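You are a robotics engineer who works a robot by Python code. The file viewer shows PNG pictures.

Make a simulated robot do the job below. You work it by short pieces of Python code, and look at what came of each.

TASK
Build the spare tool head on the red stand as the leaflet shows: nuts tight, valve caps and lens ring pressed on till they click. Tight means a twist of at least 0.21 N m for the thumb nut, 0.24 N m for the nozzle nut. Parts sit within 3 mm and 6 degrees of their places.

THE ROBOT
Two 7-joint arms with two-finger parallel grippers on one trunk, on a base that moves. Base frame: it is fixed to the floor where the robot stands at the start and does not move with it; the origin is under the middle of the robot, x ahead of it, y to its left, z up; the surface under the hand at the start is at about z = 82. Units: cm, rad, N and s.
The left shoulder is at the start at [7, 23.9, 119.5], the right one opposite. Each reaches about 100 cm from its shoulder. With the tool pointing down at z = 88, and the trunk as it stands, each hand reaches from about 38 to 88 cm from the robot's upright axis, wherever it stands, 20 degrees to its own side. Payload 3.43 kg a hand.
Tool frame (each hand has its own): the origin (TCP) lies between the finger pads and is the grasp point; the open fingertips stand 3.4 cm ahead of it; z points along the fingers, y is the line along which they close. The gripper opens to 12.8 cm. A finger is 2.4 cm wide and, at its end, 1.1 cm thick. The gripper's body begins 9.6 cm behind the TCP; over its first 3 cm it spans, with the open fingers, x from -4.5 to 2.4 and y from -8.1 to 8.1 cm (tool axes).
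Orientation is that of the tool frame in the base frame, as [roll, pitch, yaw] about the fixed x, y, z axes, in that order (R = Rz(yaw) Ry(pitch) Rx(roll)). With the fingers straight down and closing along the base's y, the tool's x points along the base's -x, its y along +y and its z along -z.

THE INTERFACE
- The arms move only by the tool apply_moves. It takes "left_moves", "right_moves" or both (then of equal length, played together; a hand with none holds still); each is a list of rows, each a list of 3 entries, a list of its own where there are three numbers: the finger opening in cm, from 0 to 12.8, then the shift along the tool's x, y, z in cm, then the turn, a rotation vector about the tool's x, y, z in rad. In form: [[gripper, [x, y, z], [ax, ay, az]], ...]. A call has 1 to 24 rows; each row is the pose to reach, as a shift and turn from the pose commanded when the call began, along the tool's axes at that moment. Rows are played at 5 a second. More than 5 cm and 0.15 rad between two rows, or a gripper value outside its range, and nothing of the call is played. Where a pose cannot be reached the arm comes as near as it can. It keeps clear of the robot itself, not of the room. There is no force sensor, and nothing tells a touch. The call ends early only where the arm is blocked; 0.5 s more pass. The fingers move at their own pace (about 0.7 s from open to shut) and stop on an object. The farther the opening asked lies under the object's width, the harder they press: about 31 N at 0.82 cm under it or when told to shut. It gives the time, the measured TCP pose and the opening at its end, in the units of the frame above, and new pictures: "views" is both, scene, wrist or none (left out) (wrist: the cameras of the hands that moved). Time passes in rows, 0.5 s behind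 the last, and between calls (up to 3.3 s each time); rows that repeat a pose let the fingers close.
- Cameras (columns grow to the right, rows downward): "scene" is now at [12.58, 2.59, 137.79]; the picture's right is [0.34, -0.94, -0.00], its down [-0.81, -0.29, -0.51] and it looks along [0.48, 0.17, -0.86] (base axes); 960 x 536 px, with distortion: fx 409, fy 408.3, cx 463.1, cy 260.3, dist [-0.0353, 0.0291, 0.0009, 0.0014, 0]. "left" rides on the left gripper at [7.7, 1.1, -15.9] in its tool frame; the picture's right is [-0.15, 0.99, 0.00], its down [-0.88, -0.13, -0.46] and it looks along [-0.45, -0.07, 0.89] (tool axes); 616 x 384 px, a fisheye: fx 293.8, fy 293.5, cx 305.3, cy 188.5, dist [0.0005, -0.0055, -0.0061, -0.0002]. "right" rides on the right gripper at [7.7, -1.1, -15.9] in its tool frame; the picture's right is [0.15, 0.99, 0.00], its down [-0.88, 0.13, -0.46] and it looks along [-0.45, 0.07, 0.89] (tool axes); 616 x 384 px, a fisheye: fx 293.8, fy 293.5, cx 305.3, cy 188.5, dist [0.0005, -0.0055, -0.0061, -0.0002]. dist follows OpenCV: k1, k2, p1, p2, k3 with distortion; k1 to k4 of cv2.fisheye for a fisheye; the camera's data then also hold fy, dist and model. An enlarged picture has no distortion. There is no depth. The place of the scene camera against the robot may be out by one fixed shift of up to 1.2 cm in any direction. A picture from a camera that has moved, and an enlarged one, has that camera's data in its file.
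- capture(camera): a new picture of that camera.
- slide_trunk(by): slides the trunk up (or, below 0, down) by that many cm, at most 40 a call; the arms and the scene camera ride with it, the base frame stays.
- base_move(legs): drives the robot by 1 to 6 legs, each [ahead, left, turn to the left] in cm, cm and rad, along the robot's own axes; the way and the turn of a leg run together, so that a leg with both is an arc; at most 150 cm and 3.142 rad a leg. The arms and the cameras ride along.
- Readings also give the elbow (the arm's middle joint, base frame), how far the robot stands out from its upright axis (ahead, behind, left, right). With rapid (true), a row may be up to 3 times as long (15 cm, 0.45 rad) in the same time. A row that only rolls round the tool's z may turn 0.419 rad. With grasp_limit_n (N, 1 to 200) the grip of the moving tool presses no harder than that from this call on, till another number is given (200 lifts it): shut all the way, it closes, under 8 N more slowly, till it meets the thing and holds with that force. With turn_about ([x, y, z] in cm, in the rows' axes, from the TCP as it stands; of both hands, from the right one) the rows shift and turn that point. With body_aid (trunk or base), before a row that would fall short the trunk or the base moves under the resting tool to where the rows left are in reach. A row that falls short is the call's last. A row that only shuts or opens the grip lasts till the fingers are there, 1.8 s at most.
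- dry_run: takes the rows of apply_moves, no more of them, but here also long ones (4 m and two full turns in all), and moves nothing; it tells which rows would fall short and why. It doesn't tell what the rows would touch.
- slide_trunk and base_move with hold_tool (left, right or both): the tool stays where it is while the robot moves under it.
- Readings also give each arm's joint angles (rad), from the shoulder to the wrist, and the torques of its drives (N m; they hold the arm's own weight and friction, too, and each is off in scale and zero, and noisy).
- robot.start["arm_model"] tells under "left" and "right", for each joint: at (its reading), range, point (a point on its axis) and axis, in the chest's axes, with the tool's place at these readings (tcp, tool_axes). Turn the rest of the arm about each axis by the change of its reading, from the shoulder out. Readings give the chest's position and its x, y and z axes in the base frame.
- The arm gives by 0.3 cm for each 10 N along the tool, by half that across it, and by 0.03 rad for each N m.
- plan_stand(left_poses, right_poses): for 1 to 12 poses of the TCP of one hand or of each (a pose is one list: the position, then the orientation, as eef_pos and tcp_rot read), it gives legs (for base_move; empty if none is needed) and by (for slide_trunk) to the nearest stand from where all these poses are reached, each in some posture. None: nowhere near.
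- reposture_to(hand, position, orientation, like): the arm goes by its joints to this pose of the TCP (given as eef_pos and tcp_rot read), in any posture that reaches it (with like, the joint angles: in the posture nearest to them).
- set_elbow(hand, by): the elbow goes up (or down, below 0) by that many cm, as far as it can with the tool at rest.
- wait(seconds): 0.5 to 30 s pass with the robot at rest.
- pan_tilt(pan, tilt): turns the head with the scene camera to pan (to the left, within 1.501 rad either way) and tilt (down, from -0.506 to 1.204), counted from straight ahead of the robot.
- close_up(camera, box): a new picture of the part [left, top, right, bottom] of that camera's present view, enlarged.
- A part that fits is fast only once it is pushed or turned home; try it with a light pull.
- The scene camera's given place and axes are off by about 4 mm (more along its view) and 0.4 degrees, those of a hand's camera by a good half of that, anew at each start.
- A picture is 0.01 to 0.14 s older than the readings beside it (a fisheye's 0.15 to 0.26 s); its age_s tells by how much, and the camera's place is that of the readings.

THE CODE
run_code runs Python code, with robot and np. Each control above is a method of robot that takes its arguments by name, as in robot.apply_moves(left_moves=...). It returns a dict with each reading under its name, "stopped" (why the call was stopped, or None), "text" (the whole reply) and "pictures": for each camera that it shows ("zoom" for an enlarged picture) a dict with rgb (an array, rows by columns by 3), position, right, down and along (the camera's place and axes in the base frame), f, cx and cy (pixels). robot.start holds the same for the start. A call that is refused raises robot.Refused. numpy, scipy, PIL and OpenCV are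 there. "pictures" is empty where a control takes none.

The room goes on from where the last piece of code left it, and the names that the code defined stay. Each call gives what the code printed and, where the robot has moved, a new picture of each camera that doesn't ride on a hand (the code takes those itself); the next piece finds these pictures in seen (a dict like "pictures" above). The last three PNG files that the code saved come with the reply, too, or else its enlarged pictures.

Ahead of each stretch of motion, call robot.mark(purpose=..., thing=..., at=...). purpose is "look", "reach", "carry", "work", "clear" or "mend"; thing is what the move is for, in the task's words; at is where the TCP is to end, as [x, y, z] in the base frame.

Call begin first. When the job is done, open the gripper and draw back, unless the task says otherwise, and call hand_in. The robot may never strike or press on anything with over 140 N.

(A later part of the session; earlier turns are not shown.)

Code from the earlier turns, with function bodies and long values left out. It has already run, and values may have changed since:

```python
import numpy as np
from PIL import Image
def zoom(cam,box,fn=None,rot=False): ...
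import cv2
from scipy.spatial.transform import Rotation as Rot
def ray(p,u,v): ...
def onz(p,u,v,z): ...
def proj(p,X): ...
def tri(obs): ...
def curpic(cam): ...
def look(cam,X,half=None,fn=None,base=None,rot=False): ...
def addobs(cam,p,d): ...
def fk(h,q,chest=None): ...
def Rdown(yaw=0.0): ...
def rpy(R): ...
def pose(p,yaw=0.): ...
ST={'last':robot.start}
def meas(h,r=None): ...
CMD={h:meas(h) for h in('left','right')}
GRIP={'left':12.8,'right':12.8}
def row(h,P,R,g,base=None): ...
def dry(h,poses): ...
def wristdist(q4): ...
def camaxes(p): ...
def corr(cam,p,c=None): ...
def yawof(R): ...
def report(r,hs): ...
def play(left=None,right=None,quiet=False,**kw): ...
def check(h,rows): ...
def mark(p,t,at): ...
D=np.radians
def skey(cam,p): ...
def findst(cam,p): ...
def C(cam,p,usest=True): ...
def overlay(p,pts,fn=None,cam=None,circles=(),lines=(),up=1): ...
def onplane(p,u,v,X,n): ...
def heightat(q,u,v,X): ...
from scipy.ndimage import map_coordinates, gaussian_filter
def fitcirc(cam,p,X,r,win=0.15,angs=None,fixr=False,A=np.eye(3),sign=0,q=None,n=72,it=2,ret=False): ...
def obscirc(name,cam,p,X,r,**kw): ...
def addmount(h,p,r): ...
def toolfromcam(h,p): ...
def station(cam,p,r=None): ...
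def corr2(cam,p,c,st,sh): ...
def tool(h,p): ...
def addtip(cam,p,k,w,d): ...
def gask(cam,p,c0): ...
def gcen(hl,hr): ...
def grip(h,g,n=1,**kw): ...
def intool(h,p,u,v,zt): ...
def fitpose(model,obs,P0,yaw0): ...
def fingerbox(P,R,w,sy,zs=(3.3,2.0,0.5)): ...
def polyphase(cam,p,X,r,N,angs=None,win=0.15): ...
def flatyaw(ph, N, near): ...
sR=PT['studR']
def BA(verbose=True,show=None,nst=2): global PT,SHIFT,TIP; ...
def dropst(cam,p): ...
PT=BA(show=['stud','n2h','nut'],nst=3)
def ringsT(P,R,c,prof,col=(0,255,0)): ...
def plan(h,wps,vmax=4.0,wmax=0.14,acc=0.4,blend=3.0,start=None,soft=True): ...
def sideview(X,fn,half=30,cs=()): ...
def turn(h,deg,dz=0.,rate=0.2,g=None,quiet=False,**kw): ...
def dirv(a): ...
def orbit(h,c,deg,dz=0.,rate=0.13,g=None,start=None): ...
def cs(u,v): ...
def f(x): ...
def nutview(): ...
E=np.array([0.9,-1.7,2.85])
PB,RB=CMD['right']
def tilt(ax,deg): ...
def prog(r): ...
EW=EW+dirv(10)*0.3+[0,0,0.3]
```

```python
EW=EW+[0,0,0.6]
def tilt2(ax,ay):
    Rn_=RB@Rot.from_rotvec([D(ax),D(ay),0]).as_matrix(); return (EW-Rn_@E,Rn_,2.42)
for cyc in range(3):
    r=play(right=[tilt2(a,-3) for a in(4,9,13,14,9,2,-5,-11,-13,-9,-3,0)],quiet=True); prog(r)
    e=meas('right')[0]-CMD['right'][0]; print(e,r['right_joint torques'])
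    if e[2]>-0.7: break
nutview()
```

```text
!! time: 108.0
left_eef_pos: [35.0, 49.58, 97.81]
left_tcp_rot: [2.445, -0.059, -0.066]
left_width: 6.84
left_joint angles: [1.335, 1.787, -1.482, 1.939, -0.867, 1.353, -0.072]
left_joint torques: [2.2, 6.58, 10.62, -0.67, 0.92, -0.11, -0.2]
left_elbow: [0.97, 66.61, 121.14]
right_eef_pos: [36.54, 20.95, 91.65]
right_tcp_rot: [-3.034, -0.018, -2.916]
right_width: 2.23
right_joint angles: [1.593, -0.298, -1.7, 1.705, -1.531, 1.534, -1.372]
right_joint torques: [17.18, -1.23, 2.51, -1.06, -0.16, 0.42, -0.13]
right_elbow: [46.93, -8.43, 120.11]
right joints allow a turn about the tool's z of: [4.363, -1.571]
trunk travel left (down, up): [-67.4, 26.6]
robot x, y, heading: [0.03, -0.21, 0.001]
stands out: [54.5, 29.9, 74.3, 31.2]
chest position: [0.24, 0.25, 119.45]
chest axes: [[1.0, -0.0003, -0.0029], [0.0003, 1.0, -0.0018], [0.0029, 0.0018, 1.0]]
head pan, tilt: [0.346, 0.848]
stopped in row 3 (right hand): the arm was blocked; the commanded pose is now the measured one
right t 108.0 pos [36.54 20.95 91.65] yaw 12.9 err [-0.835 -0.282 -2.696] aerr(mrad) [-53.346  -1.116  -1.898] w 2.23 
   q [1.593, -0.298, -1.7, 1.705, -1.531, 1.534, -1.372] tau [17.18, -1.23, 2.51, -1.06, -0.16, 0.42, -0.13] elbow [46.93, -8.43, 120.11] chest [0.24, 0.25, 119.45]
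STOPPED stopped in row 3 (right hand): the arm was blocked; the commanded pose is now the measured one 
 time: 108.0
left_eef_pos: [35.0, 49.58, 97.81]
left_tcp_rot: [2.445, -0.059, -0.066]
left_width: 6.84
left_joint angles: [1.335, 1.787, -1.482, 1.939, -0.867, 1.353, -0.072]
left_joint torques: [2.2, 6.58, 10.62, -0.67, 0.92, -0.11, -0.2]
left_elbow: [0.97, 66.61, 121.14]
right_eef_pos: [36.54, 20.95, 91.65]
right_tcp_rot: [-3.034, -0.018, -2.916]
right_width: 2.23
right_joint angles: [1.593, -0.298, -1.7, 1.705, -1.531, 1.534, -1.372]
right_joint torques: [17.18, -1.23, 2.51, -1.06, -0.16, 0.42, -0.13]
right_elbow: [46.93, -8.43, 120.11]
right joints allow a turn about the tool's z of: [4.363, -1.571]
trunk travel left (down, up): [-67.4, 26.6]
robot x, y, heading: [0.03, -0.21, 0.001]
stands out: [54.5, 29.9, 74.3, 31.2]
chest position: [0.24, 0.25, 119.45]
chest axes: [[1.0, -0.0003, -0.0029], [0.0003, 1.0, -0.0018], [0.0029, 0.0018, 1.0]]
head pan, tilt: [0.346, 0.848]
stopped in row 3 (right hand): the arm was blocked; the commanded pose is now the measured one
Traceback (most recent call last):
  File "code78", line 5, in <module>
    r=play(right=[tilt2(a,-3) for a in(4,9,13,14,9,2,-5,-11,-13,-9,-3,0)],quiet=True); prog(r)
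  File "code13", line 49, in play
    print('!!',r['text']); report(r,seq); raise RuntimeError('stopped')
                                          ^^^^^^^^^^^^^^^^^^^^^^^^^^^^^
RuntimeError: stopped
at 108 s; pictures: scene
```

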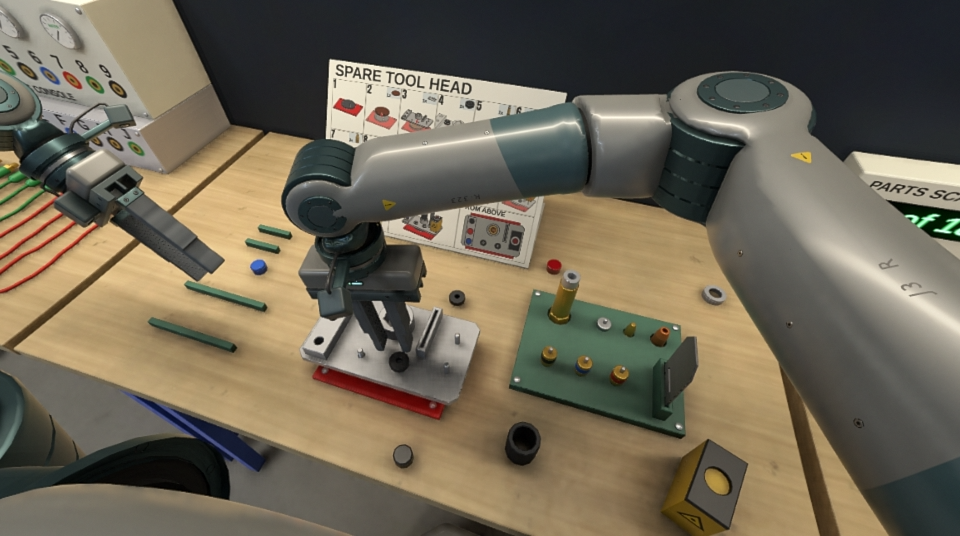

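```python
def play(left=None,right=None,quiet=False,**kw):
    seq={h:list(s) for h,s in(('left',left),('right',right)) if s}
    N=max(len(s) for s in seq.values())
    for h in seq: seq[h]+= [seq[h][-1]]*(N-len(seq[h]))
    nch=int(np.ceil(N/24)); sz=int(np.ceil(N/nch))
    for i in range(0,N,sz):
        args={h+'_moves':[row(h,*w) for w in s[i:i+sz]] for h,s in seq.items()}
        r=robot.apply_moves(**args,**kw); ST['last']=r
        for h,s in seq.items():
            w=s[i:i+sz][-1]; CMD[h]=(np.array(w[0],float),w[1]); GRIP[h]=w[2]
        if r['stopped'] or 'short' in r['text']:
            report(r,seq)
            for h in seq: CMD[h]=meas(h,r)
            raise RuntimeError('stopped: '+r['text'].splitlines()[-1])
    if not quiet: report(r,seq)
    return r
CMD['right']=meas('right'); prog(ST['last'])
P,R=CMD['right']; E0=P+R@E; a0=np.degrees(Rot.from_matrix(RB.T@R).as_rotvec()); print(a0)
EW=E0+dirv(10)*0.8+[0,0,2.1]
rows=[]
for f,a in zip((0.3,0.6,0.85,1),(5,4,2,-2)):
    P_,R_,g=tilt2(a,-2); rows.append((P_-(1-f)*(EW-E0),R_,g))
r=play(right=rows+[tilt2(a,-2) for a in(-7,-11,-13,-10,-4,2,7,11,12,8,3,0)],quiet=True); prog(r)
e=meas('right')[0]-CMD['right'][0]; print(e,r['right_joint torques'])
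nutview()
```

```text
E [36.063 18.792 89.016] rel stud [ 1.47 -0.74] tilt [ 2.988 -2.364  0.173]
[ 2.988 -2.364  0.173]
E [36.745 19.107 91.214] rel stud [ 2.2  -0.58] tilt [ 0.305 -1.809 -0.144]
[-0.105  0.193  0.086] [17.75, -0.55, 3.87, -0.5, -0.05, 0.19, -0.11]
at 112 s; pictures: scene, b.png, a.png
```

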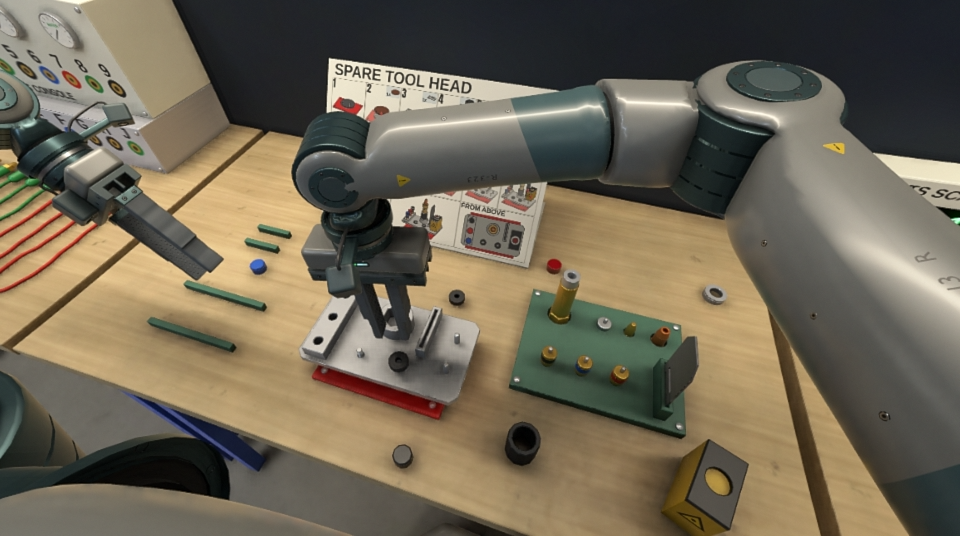

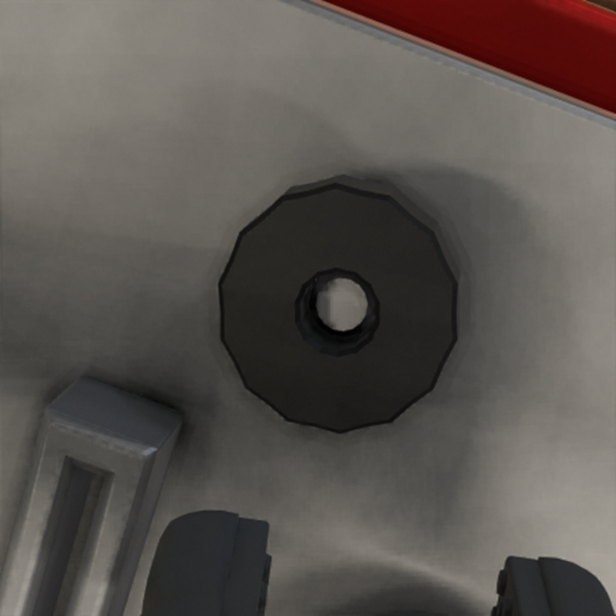

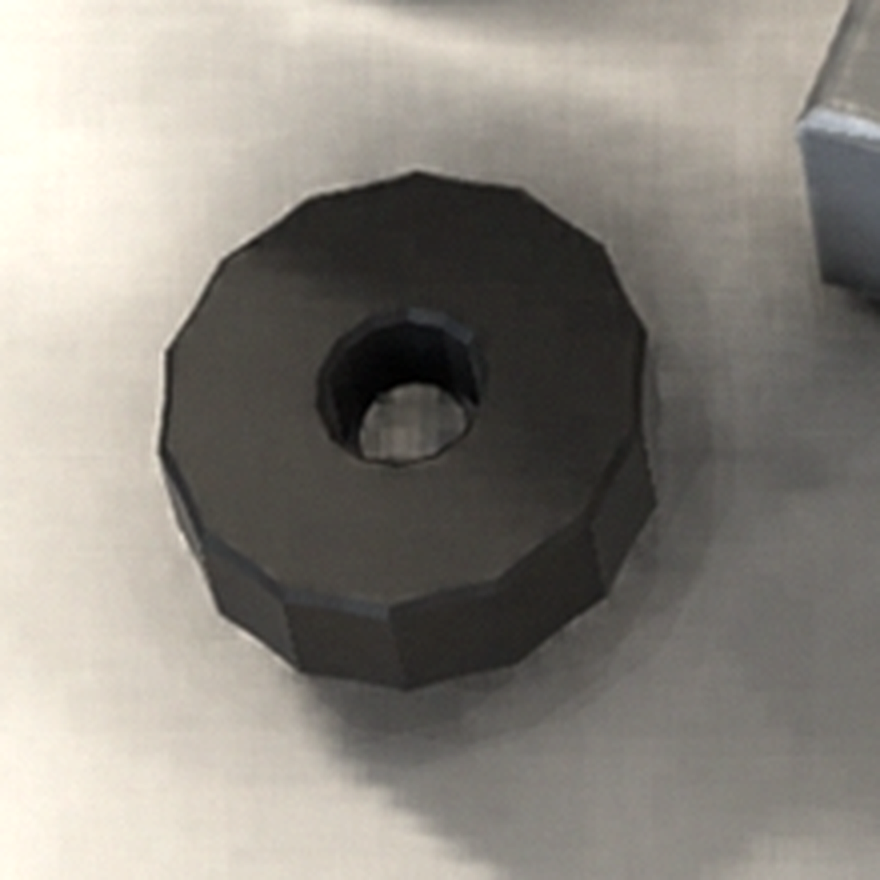

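```python
r=ST['last']
Rb=curpic('right'); Lb=curpic('left'); Sb=curpic('scene')
Zrb=look('right',[36,19,87],half=135,base=Rb); Zlb=look('left',[38,22,87],half=55,base=Lb); Zsb=look('scene',[38,22,87],half=120,base=Sb)
show={n:PT[n] for n in PT if n[:2] in('p2','st','sN')}
overlay(Zrb,show,'a.png','right'); overlay(Zlb,show,'b.png','left'); overlay(Zsb,show,'c.png','scene');
```

```text
at 112 s; pictures: a.png, b.png, c.png
```

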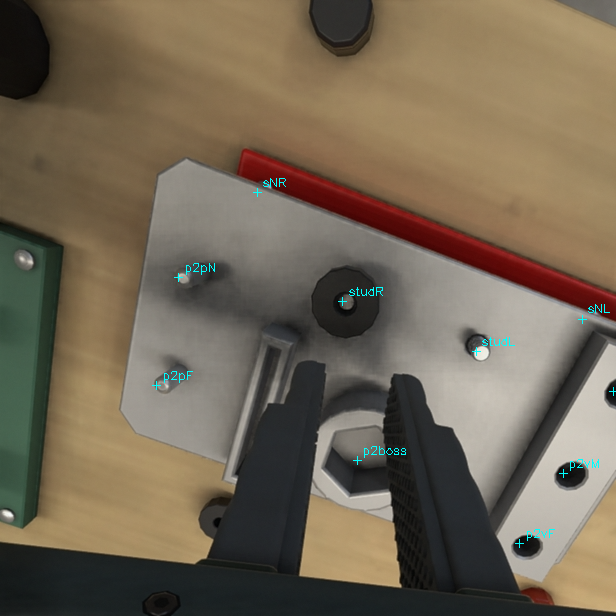

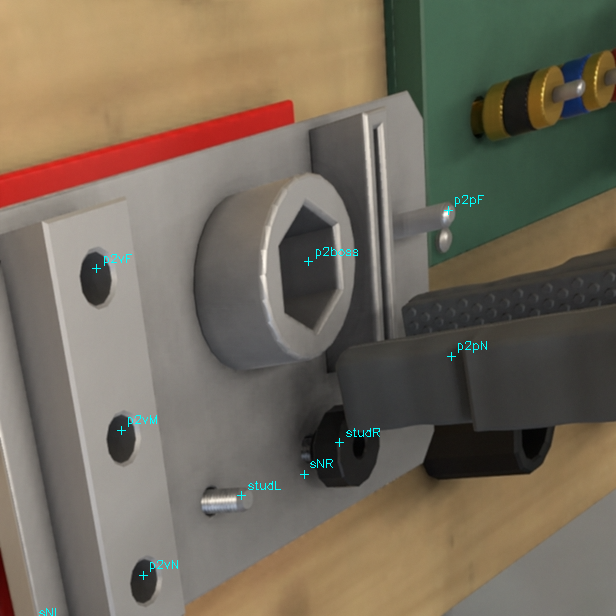

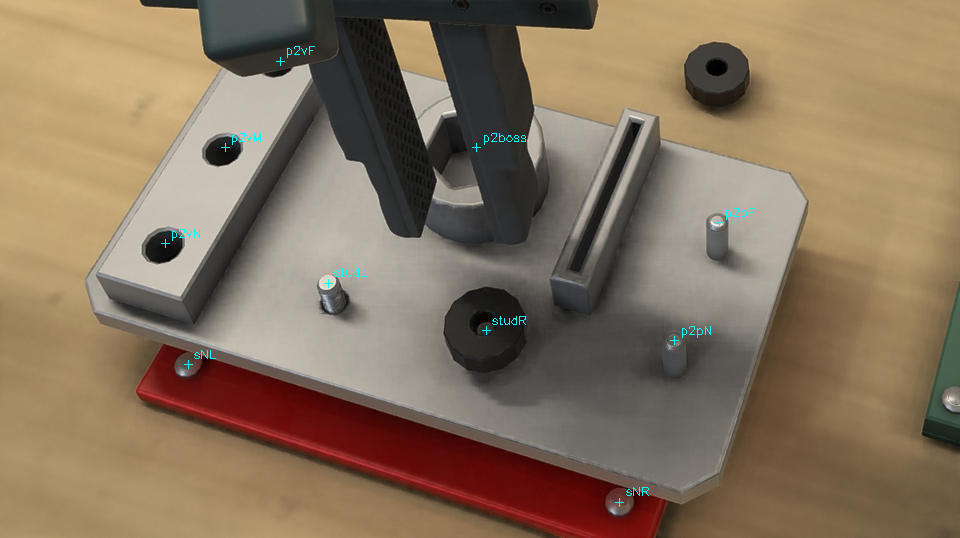

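```python
PO=np.array([34.37,22.21,86.62]); PYAW=D(2.0); RPL=Rot.from_euler('z',PYAW).as_matrix()
def pw(x,y,z=0.): return PO+RPL@np.array([x,y,z],float)
def boxpts(x0,x1,y0,y1,n=25):
    t=np.linspace(0,1,n); return np.concatenate([np.stack([x0+(x1-x0)*t,y0+0*t],1),np.stack([x0+(x1-x0)*t,y1+0*t],1),np.stack([x0+0*t,y0+(y1-y0)*t],1),np.stack([x1+0*t,y0+(y1-y0)*t],1)])
def circpts(x,y,r,n=72):
    t=np.linspace(0,2*np.pi,n); return np.stack([x+r*np.cos(t),y+r*np.sin(t)],1)
def toW(p2): return np.array([pw(x,y)[:2] for x,y in p2])
OBST=dict(slot=toW(boxpts(2.18,9.8,-5.9,-4.52,60)),boss=toW(circpts(6.04,0,2.62)),vblock=toW(boxpts(-2.1,9.4,7.45,10.6,60)),pN=toW(circpts(1.2,-9.4,0.42)),pF=toW(circpts(6,-9.4,0.42)))
def clear2d(P,yaw,w,obst,th=1.25):
    ex_=dirv(180+yaw)[:2]; ey_=dirv(90+yaw)[:2]; out={}
    for n,pts in obst.items():
        d=pts-np.array(P[:2]); x=np.abs(d@ex_)-1.22; y=np.abs(np.abs(d@ey_)-(w/2+th/2))-th/2
        out[n]=float(np.round(np.min(np.where((x<0)&(y<0),np.maximum(x,y),np.hypot(np.maximum(x,0),np.maximum(y,0)))),2))
    return out
for yw in (30,25,20,15,10,0,-70,-80,-85,-90,-95): print(yw,clear2d(sR,yw,2.7,OBST)['slot'],clear2d(sR,yw,3.3,OBST))
sL=PT['studL']; ob2=dict(OBST); ob2['nutR']=circpts(sR[0],sR[1],1.4)
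print('stud L',[ (yw,min(clear2d(sL,yw,3.4,ob2).values())) for yw in range(0,180,15)])
Zr=look('right',sR+[0,0,0.5],half=40,base=Rb); Zl=look('left',sR+[0,0,0.3],half=25,base=Lb,fn='b.png')
X,rr,e=fitcirc('right',Zr,[sR[0],sR[1]+0.1,88.55],1.36,win=0.25,angs=[(-80,100)]); print(X,rr,e)
ph=polyphase('right',Zr,X,1.36,14,angs=[(-80,100)],win=0.1); print(ph,[flatyaw(ph[0],14,y) for y in(0,15)])
Zs=look('scene',sR,half=80,base=Sb); print(fitcirc('scene',Zs,[sR[0],sR[1],88.55],1.36,win=0.25,angs=[(-50,100)]))
```

```text
30 -0.08 {'slot': -0.19, 'boss': 3.12, 'vblock': 7.35, 'pN': 2.95, 'pF': 5.23}
25 0.05 {'slot': -0.05, 'boss': 3.05, 'vblock': 7.33, 'pN': 3.02, 'pF': 5.19}
20 0.22 {'slot': 0.13, 'boss': 2.89, 'vblock': 7.34, 'pN': 3.11, 'pF': 5.2}
15 0.41 {'slot': 0.35, 'boss': 2.73, 'vblock': 7.38, 'pN': 3.16, 'pF': 5.23}
10 0.62 {'slot': 0.58, 'boss': 2.57, 'vblock': 7.44, 'pN': 3.16, 'pF': 5.31}
0 1.02 {'slot': 1.03, 'boss': 2.11, 'vblock': 7.54, 'pN': 3.01, 'pF': 5.55}
-70 0.87 {'slot': 0.87, 'boss': 1.17, 'vblock': 8.42, 'pN': 4.86, 'pF': 6.33}
-80 0.56 {'slot': 0.56, 'boss': 1.01, 'vblock': 8.87, 'pN': 5.0, 'pF': 5.89}
-85 0.38 {'slot': 0.38, 'boss': 1.0, 'vblock': 9.11, 'pN': 4.84, 'pF': 5.7}
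-90 0.18 {'slot': 0.17, 'boss': 1.03, 'vblock': 9.18, 'pN': 4.69, 'pF': 5.53}
-95 -0.02 {'slot': -0.05, 'boss': 1.11, 'vblock': 8.94, 'pN': 4.54, 'pF': 5.4}
stud L [(0, 1.45), (15, 1.29), (30, 1.13), (45, 0.97), (60, 1.18), (75, 1.12), (90, 0.98), (105, 1.23), (120, 1.79), (135, 1.53), (150, 1.29), (165, 1.26)]
[34.392 19.374 88.55 ] 1.374841513648655 0.010788816288187914
(np.float64(-3.5870486689919048), np.float64(0.019875525908321146), np.float64(1.3772542449427505)) [np.float64(-3.587048668991912), np.float64(22.12723704529381)]
(array([34.434, 19.222, 88.55 ]), np.float64(1.3713288497914389), 0.007561796387314291)
at 112 s; pictures: b.png
```

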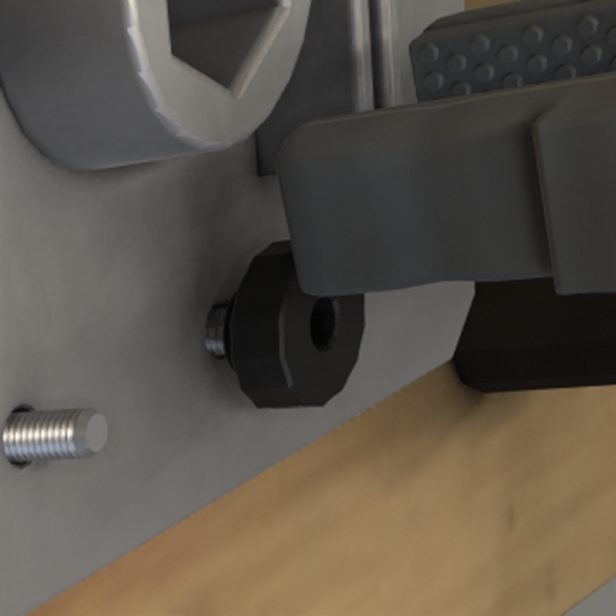

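```python
mark('reach','thumb nut',[sR[0],sR[1],90.85])
tg=np.array([sR[0]+0.08,sR[1]-0.1,92.4])
r=play(right=plan('right',[(tg+[0.3,0.2,0.8],Rdown(D(13)),3.4),(tg,Rdown(D(13)),3.4)],vmax=1.5,blend=1))
def rel(h,X,r0,half=40,fn='a.png',angs=None,win=0.25,ztrue=None,**kw):
    """centre of a level circle near X relative to the TCP, from the hand camera"""
    p=curpic(h); station(h,p,ST['last']); Pt,Rt=toolfromcam(h,p); Pm=meas(h)[0]
    X=np.array(X,float); zt=(Pt[2]+Pm[2])/2 if ztrue is None else ztrue
    X[2]+=Pt[2]-zt
    Z=look(h,X,half=half,base=p); q=C(h,Z,usest=False)
    X2,rr,e=fitcirc(h,Z,X,r0,win=win,angs=angs,q=q,**kw)
    if fn: im=overlay(q,[X2],fn,None,circles=[(X2,rr)])
    d=X2-Pt; print('rel',d,'in tool',Rt.T@d,'r %.3f e %.3f'%(rr,e),'camTCP',Pt,'tcp',Pm); return d
d=rel('right',[sR[0],sR[1],88.52],1.37,angs=[(-80,100)])
```

```text
right t 113.5 pos [34.42 19.28 92.37] yaw 13.3 err [-0.128  0.198 -0.03 ] aerr(mrad) [-7.786  4.341  5.72 ] w 3.35 
   q [1.587, -0.22, -1.674, 1.874, -1.583, 1.468, -1.279] tau [18.19, -0.6, 3.69, -0.56, -0.09, 0.17, -0.22] elbow [48.09, -11.17, 119.63] chest [0.33, 0.46, 119.41]
rel [ 0.16  -0.146 -3.922] in tool [-0.143 -0.151  3.923] r 1.375 e 0.009 camTCP [34.383 19.312 92.514] tcp [34.42 19.28 92.37]
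at 114 s; pictures: scene, a.png
```

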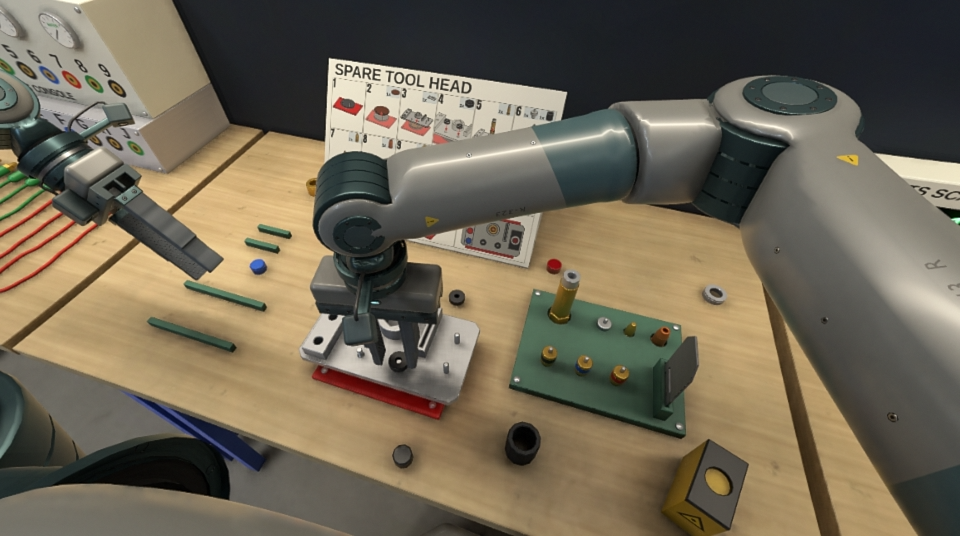

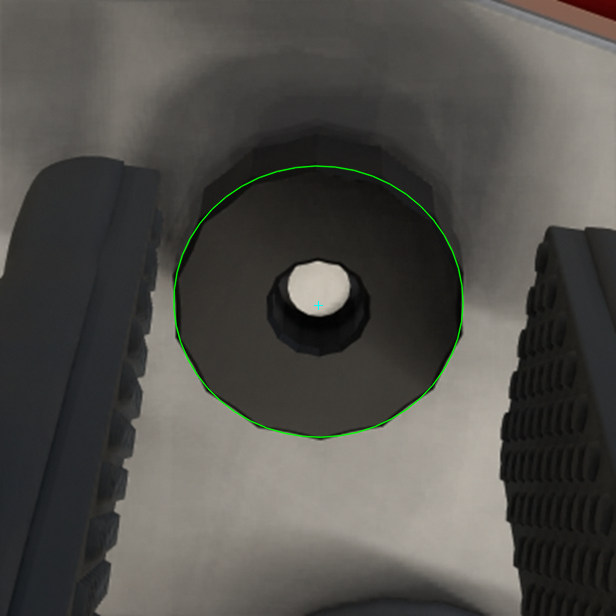

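```python
P0,R0_=CMD['right']; tg=P0+[0.14,-0.14,0]; tg[2]=90.8
r=play(right=plan('right',[(tg+[0,0,0.9],R0_,3.4),(tg,R0_,3.4)],vmax=1.0,blend=0.4))
mark('work','thumb nut',tg)
r=grip('right',1.8,grasp_limit_n=22)
def calm(r,h='right',lim=2.2,j7=0.45):
    t=r[h+'_joint torques']; return abs(t[4])<lim and abs(t[5])<lim and abs(t[6]+0.17)<j7
if calm(r) and 2.55<r['right_width']<2.85:
    r=turn('right',-48,dz=-0.04)
    if calm(r): r=turn('right',-47,dz=-0.04)
Z=sideview(sR+[1,0,0.5],'a.png')
```

```text
right t 114.7 pos [34.53 19.04 90.73] yaw 13.3 err [-0.158  0.098 -0.07 ] aerr(mrad) [-7.786  4.341  5.72 ] w 3.35 
   q [1.564, -0.215, -1.702, 1.873, -1.611, 1.452, -1.283] tau [17.75, -0.82, 2.89, -0.28, -0.11, 0.07, -0.07] elbow [48.55, -11.66, 118.72] chest [0.33, 0.46, 119.41]
right t 115.2 pos [34.58 19.36 90.86] yaw 13.3 err [-0.108  0.418  0.06 ] aerr(mrad) [-9.215  6.061  5.73 ] w 2.71 
   q [1.564, -0.218, -1.702, 1.869, -1.609, 1.454, -1.285] tau [18.71, -0.94, 3.04, -0.33, -0.01, 0.64, -0.16] elbow [48.08, -11.46, 118.83] chest [0.32, 0.47, 119.41]
right t 117.1 pos [34.58 19.33 90.84] yaw -34.8 err [-0.108  0.388  0.08 ] aerr(mrad) [-7.049  4.913  4.273] w 2.67 
   q [1.55, -0.215, -1.691, 1.873, -1.621, 1.466, -0.445] tau [18.2, -0.87, 3.7, -0.76, -0.15, 0.68, -0.12] elbow [48.11, -11.84, 118.26] chest [0.31, 0.48, 119.41]
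right t 119.1 pos [34.56 19.32 90.82] yaw -81.7 err [-0.128  0.378  0.1  ] aerr(mrad) [-7.296  1.577  4.568] w 2.67 
   q [1.536, -0.213, -1.681, 1.873, -1.632, 1.487, 0.375] tau [18.49, -0.72, 3.18, -0.05, -0.13, 0.52, -0.07] elbow [48.24, -11.65, 117.66] chest [0.32, 0.48, 119.41]
at 119 s; pictures: scene, a.png
```

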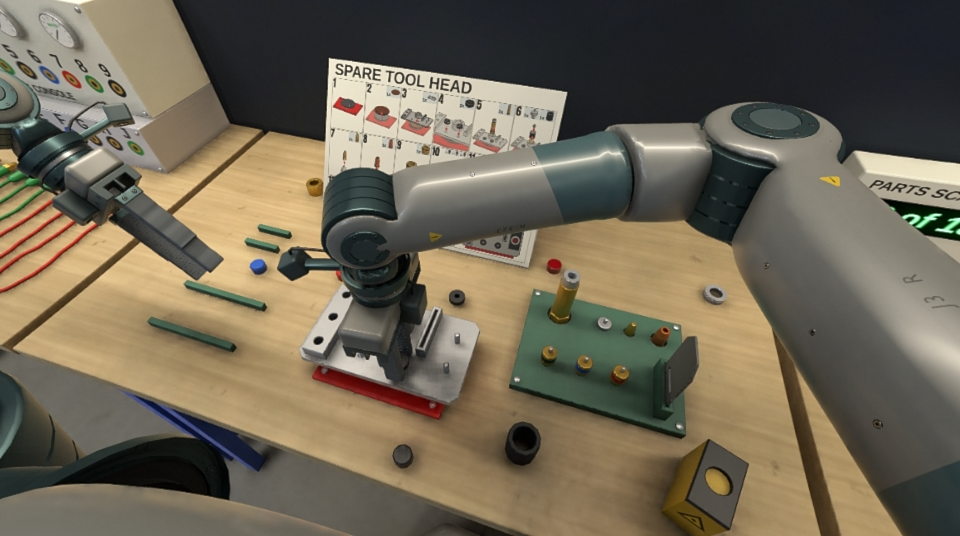

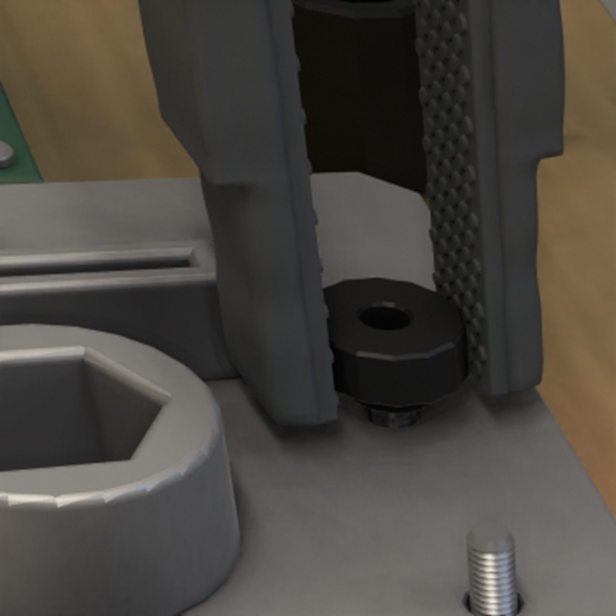

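```python
def stroke(h,deg,dz,wopen,wclose,shift=(0,0,0),**kw):
    P0,R0_=CMD[h]; P1=P0+np.array(shift)
    L=abs(D(deg))/0.36; v=np.array([0.5]+[1]*int(np.ceil(L-1))+[0.5]); f=np.cumsum(v)/v.sum()
    rows=[(P0,R0_,wopen)]
    if np.any(shift): rows+=[(P1,R0_@Rot.from_euler('z',-D(3)).as_matrix(),wopen)]
    rows+=[(P1,R0_@Rot.from_euler('z',-D(deg)*x).as_matrix(),wopen) for x in f]
    rows+=[(P1,rows[-1][1],wclose)]
    r=play(**{h:rows},quiet=True,**kw)
    print('  regrip w',r[h+'_width'],'tau',r[h+'_joint torques'][4:])
    if not calm(r,h): raise RuntimeError('odd torque')
    return turn(h,-deg,dz=dz)
for k in range(5):
    r=stroke('right',95,-0.08,3.35,1.8,shift=(0,0.08,0) if k==0 else (0,0,0))
    if not calm(r,j7=0.25): break
Z=sideview(sR+[1,0,0.5],'a.png')
```

```text
regrip w 2.65 tau [-0.46, -0.04, -0.18]
right t 125.7 pos [34.47 19.16 90.75] yaw -82.1 err [-0.218  0.138  0.11 ] aerr(mrad) [-9.109  7.407 -2.457] w 2.65 
   q [1.531, -0.215, -1.679, 1.866, -1.63, 1.492, 0.375] tau [18.09, -1.54, 3.5, -1.63, -1.33, -0.09, -0.04] elbow [48.16, -11.75, 117.44] chest [0.24, 0.27, 119.36]
  regrip w 2.64 tau [0.65, 0.41, -0.06]
right t 131.7 pos [34.49 19.08 90.55] yaw -82.0 err [-0.198  0.058 -0.01 ] aerr(mrad) [-10.11    7.254   0.539] w 2.64 
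   q [1.531, -0.215, -1.684, 1.868, -1.63, 1.485, 0.377] tau [19.07, -0.97, 4.47, -1.07, -1.31, -0.22, -0.1] elbow [48.42, -11.61, 117.53] chest [0.23, 0.22, 119.53]
  regrip w 2.68 tau [-0.17, 0.4, -0.24]
right t 137.4 pos [34.48 19.12 90.5 ] yaw -82.2 err [-0.208  0.098  0.02 ] aerr(mrad) [-12.655   3.89   -3.456] w 2.64 
   q [1.531, -0.216, -1.684, 1.866, -1.634, 1.489, 0.38] tau [17.44, -1.8, 3.62, -1.5, -1.37, -0.13, -0.06] elbow [48.13, -11.32, 117.39] chest [0.34, 0.35, 119.53]
  regrip w 2.68 tau [-0.15, 0.45, -0.03]
right t 143.1 pos [34.5  19.06 90.46] yaw -81.6 err [-0.188  0.038  0.06 ] aerr(mrad) [-6.308  1.712  6.57 ] w 2.67 
   q [1.527, -0.215, -1.686, 1.871, -1.641, 1.487, 0.375] tau [17.43, -1.6, 4.04, -0.29, -0.57, -0.24, -0.01] elbow [47.91, -11.72, 117.26] chest [0.3, 0.46, 119.53]
  regrip w 2.74 tau [-0.07, 0.6, -0.21]
right t 148.7 pos [34.53 19.24 90.35] yaw -81.8 err [-0.158  0.218  0.03 ] aerr(mrad) [-12.809   4.835   3.538] w 2.69 
   q [1.527, -0.218, -1.695, 1.864, -1.637, 1.482, 0.374] tau [18.39, -1.68, 3.67, -1.31, -1.38, 0.11, -0.15] elbow [48.17, -11.44, 117.69] chest [0.27, 0.31, 119.89]
at 149 s; pictures: scene, a.png
```

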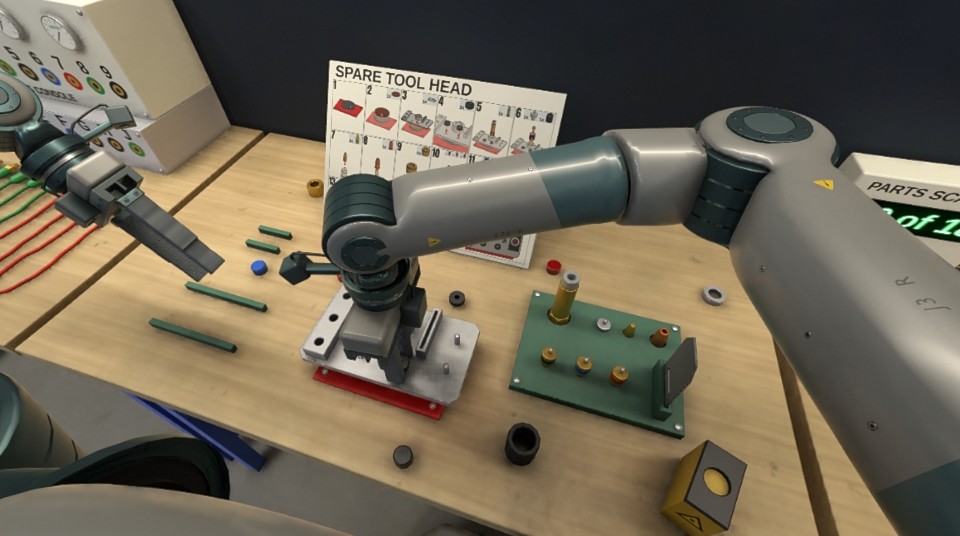

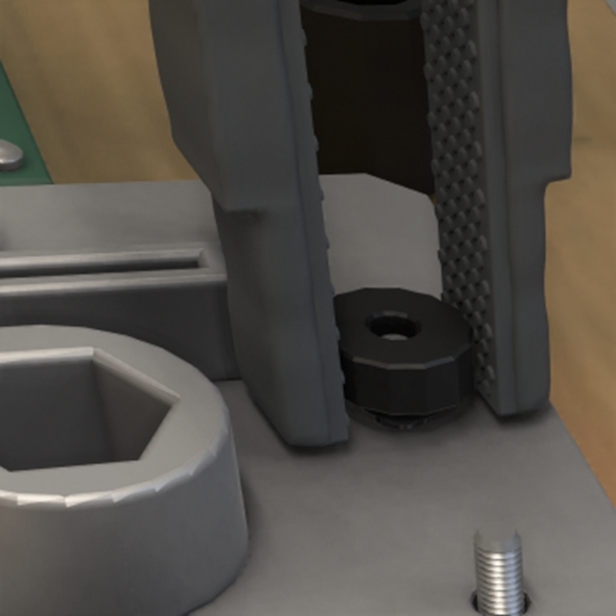

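```python
Zl=look('left',sR+[0,2.5,-0.3],half=30); im=Image.fromarray(Zl['rgb']).rotate(90).point(lambda x:min(255,int(255*(x/255)**0.6))).resize((1232,1232),Image.LANCZOS); im.save('a.png')
Zr=look('right',sR+[0,0,0.3],half=40,fn='b.png')
```

```text
at 149 s; pictures: a.png, b.png
```

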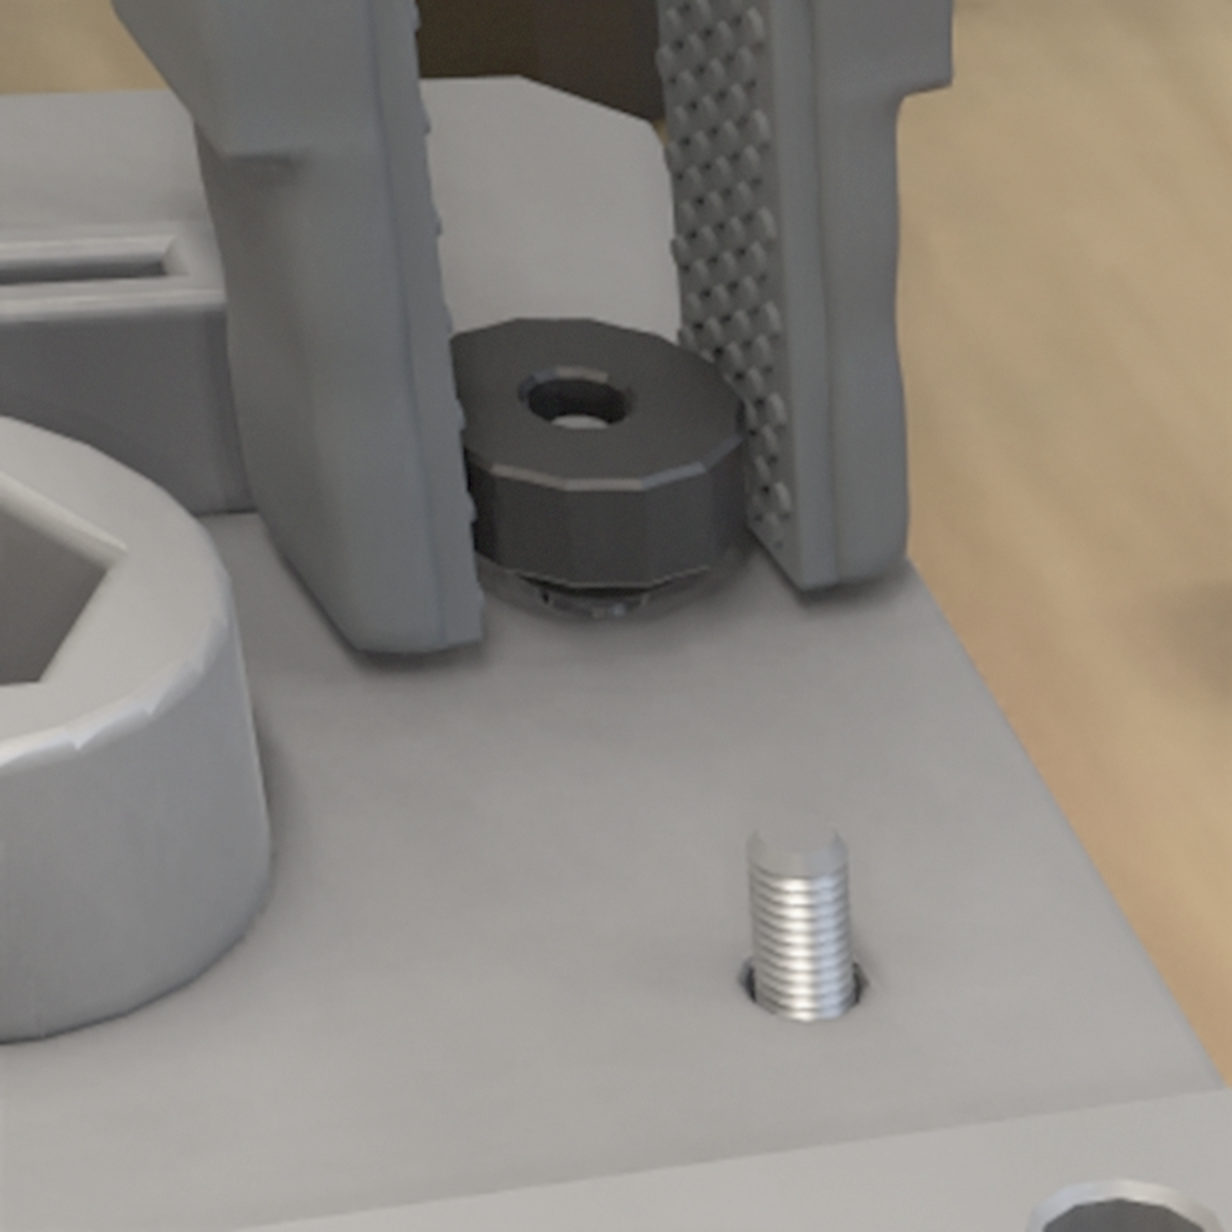

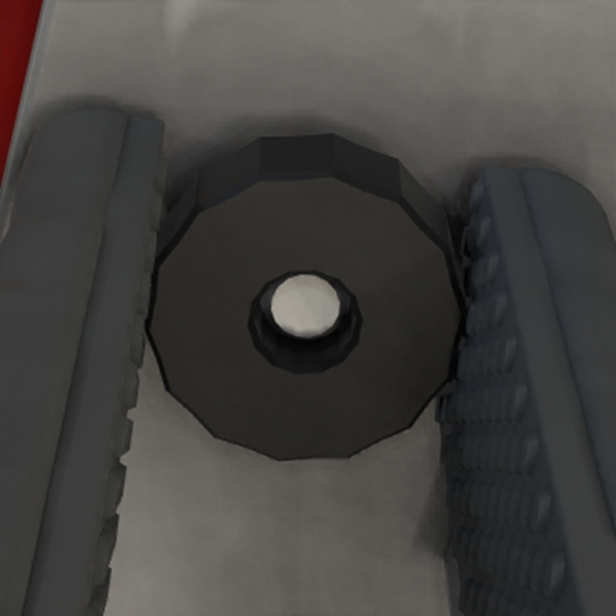

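```python
def roll(P,R,deg,g,rate=0.4):
    L=abs(D(deg))/rate; tail=[0.5,0.1]; N=0
    while True:
        v=np.concatenate([np.minimum(1,np.arange(1,N+1)*0.6),tail])
        if v.sum()>=L: break
        N+=1
    return [(P,R@Rot.from_euler('z',-D(deg)*x).as_matrix(),g) for x in np.cumsum(v)/v.sum()]
def stroke(h,deg,wopen,wclose,shift=(0,0,0),rate=0.33,**kw):
    P0,R0_=CMD[h]; P1=P0+np.array(shift); rows=[(P0,R0_,wopen)]; R1_=R0_; d0=0
    if np.any(shift): d0=5; R1_=R0_@Rot.from_euler('z',-D(d0)).as_matrix(); rows+=[(P1,R1_,wopen)]
    rows+=roll(P1,R1_,deg-d0,wopen); R2_=rows[-1][1]
    rows+=[(P1,R2_,wclose)]+roll(P1,R2_,-deg,wclose,rate)
    r=play(**{h:rows},quiet=True,**kw); P,R=meas(h,r)
    print('t',r['time'],'w',r[h+'_width'],'tau',r[h+'_joint torques'][2:],'err',P-CMD[h][0],'yawlag %.1f'%(1000*Rot.from_matrix(R@CMD[h][1].T).as_rotvec()[2]))
    return r
def nutheight(Z,X,z0=88.4):
    """height of the nut top above stud top from side picture Z"""
    q=C('left',Z); best=None
    g=gaussian_filter(Z['rgb'].astype(float).mean(2),1.0)
    return q
def tmatch(A,B,u,v,hw=22,sr=25):
    a=cv2.cvtColor(A['rgb'],cv2.COLOR_RGB2GRAY).astype(np.float32); b=cv2.cvtColor(B['rgb'],cv2.COLOR_RGB2GRAY).astype(np.float32)
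    u=int(u);v=int(v); m=cv2.matchTemplate(b[v-hw-sr:v+hw+sr+1,u-hw-sr:u+hw+sr+1],a[v-hw:v+hw+1,u-hw:u+hw+1],cv2.TM_CCOEFF_NORMED)
    j,i=np.unravel_index(m.argmax(),m.shape)
    sub=lambda l,c,r_:0.5*(l-r_)/(l-2*c+r_)
    try: return np.array([i-sr+sub(m[j,i-1],m[j,i],m[j,i+1]),j-sr+sub(m[j-1,i],m[j,i],m[j+1,i])]),m.max()
    except IndexError: return np.array([np.nan]*2),0
Lref=curpic('left'); Zref=look('left',sR+[0,2.5,-0.3],half=30,base=Lref)
def sunk():
    Z=look('left',sR+[0,2.5,-0.3],half=30,base=Lref)
    a,ma=tmatch(Zref,Z,616-398/2,575/2,hw=34); b,mb=tmatch(Zref,Z,616-900/2,800/2,hw=45)
    print('   sunk %.3f'%(-(a-b)[0]/52.5),round(ma,2),round(mb,2)); return Z
for k in range(4):
    r=stroke('right',96,3.35,1.8,shift=(-0.08,0,0.2) if k==0 else (0,0,0)); Z=sunk()
    if not calm(r,j7=0.27): break
Image.fromarray(Z['rgb']).rotate(90).point(lambda x:min(255,int(255*(x/255)**0.6))).save('a.png')
```

```text
t 153.2 w 2.69 tau [5.16, -0.26, -0.38, -0.16, -0.03] err [-0.108  0.208 -0.11 ] yawlag 2.6
   sunk 0.015 0.91 0.99
t 157.4 w 2.68 tau [4.32, -0.51, -0.26, -0.17, -0.12] err [-0.108  0.168 -0.07 ] yawlag 1.5
   sunk 0.030 0.79 0.99
t 161.6 w 2.65 tau [3.41, -0.39, -0.19, 0.68, -0.12] err [-0.118  0.248 -0.07 ] yawlag 3.6
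   sunk 0.053 0.65 0.99
t 165.8 w 2.67 tau [3.7, -0.56, -0.89, -0.25, -0.06] err [-0.108  0.168 -0.06 ] yawlag -3.5
   sunk 0.056 0.53 0.99
at 166 s; pictures: scene, a.png
```

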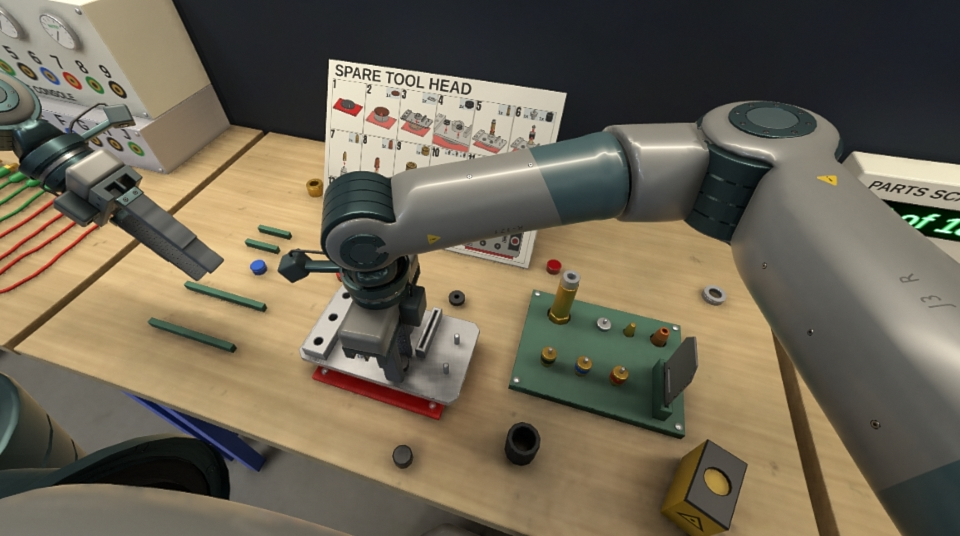

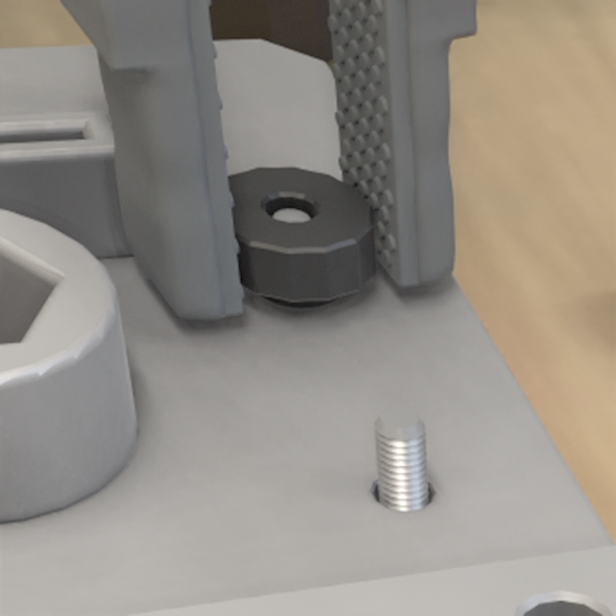

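```python
for k in range(7):
    r=stroke('right',96,3.35,1.8,shift=(0,0,-0.1) if k==0 else (0,0,0))
    if not calm(r,j7=0.27): break
Z=look('left',sR+[0,2.5,-0.3],half=30,base=Lref)
Image.fromarray(Z['rgb']).rotate(90).point(lambda x:min(255,int(255*(x/255)**0.6))).save('a.png')
```

```text
t 170.3 w 2.69 tau [4.81, -0.37, -0.15, -0.22, -0.07] err [-0.008  0.178 -0.11 ] yawlag 3.6
t 174.7 w 2.69 tau [3.31, -0.09, -0.19, 0.77, -0.15] err [-0.008  0.218 -0.04 ] yawlag 3.6
t 179.1 w 2.67 tau [2.82, -0.08, -0.12, 0.59, -0.1] err [0.002 0.198 0.   ] yawlag -1.5
t 183.3 w 2.63 tau [4.35, -0.43, -0.2, 0.64, -0.19] err [ 0.002  0.168 -0.06 ] yawlag 2.6
t 187.7 w 2.71 tau [3.43, 0.0, -0.2, 0.21, 0.11] err [-0.008  0.228  0.01 ] yawlag 2.6
at 188 s; pictures: scene, a.png
```

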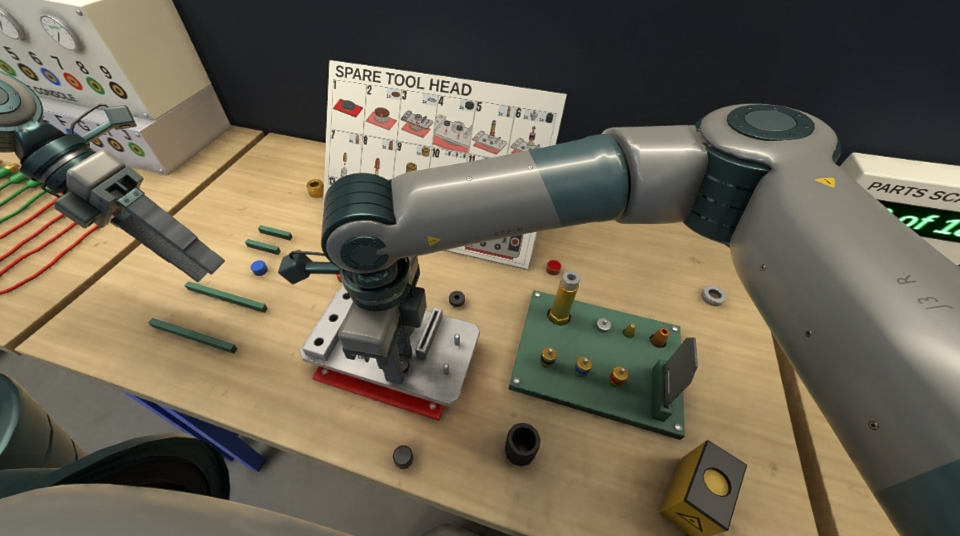

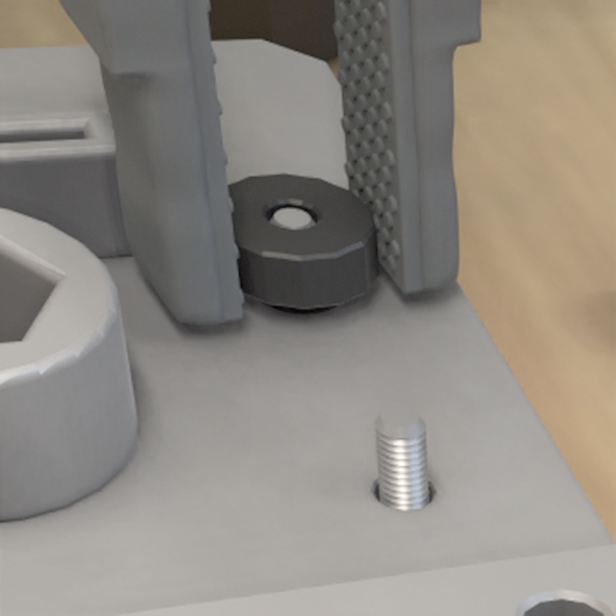

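```python
def regrip(h,deg,wopen,wclose,**kw):
    P0,R0_=CMD[h]; rows=[(P0,R0_,wopen)]+roll(P0,R0_,deg,wopen); rows+=[(P0,rows[-1][1],wclose)]
    r=play(**{h:rows},quiet=True,**kw); tq(h,r); return r
def tq(h,r):
    P,R=meas(h,r); print('t',r['time'],'yaw %.1f'%yawof(R),'w',r[h+'_width'],'tau',r[h+'_joint torques'][2:],'err',P-CMD[h][0],'yawlag %.1f'%(1000*Rot.from_matrix(R@CMD[h][1].T).as_rotvec()[2]))
def nutphase(X,r0=1.36,N=14,h='right',fn=None):
    Z=look(h,X,half=40); yw=yawof(CMD[h][1]); angs=[(yw-50,yw+50),(yw+135,yw+225)]
    X2,rr,e=fitcirc(h,Z,X,0.48,win=0.2)
    if fn: overlay(Z,[X2],fn,h)
    return Z,X2
r=regrip('right',77,3.35,1.8)
Zs_=[look('right',sR,half=40)]
for k in range(4):
    P0,R0_=CMD['right']; r=play(right=roll(P0,R0_,-15,1.8,0.15),quiet=True); tq('right',r); Zs_.append(look('right',sR,half=40))
    if r['right_joint torques'][6]>0.33: break
Image.fromarray(np.concatenate([z['rgb'][100:520,100:520] for z in Zs_],1)).point(lambda x:min(255,int(255*(x/255)**0.6))).save('a.png')
```

```text
t 190.3 yaw -4.7 w 2.66 tau [3.05, 0.05, -0.15, 0.27, -0.07] err [-0.188  0.198  0.01 ] yawlag 5.7
t 191.5 yaw -19.7 w 2.72 tau [3.35, 0.05, 0.0, 0.4, 0.19] err [-0.148  0.348 -0.01 ] yawlag 4.5
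t 192.5 yaw -34.6 w 2.67 tau [3.56, 0.18, 0.06, 0.32, 0.14] err [-0.178  0.368 -0.01 ] yawlag 6.3
t 193.6 yaw -49.2 w 2.72 tau [3.87, -0.41, -0.07, 0.35, 0.16] err [-0.168  0.368 -0.01 ] yawlag 14.0
t 194.7 yaw -64.6 w 2.65 tau [3.38, 0.69, 0.82, 0.33, 0.03] err [-0.138  0.298  0.01 ] yawlag 6.9
at 195 s; pictures: scene
```

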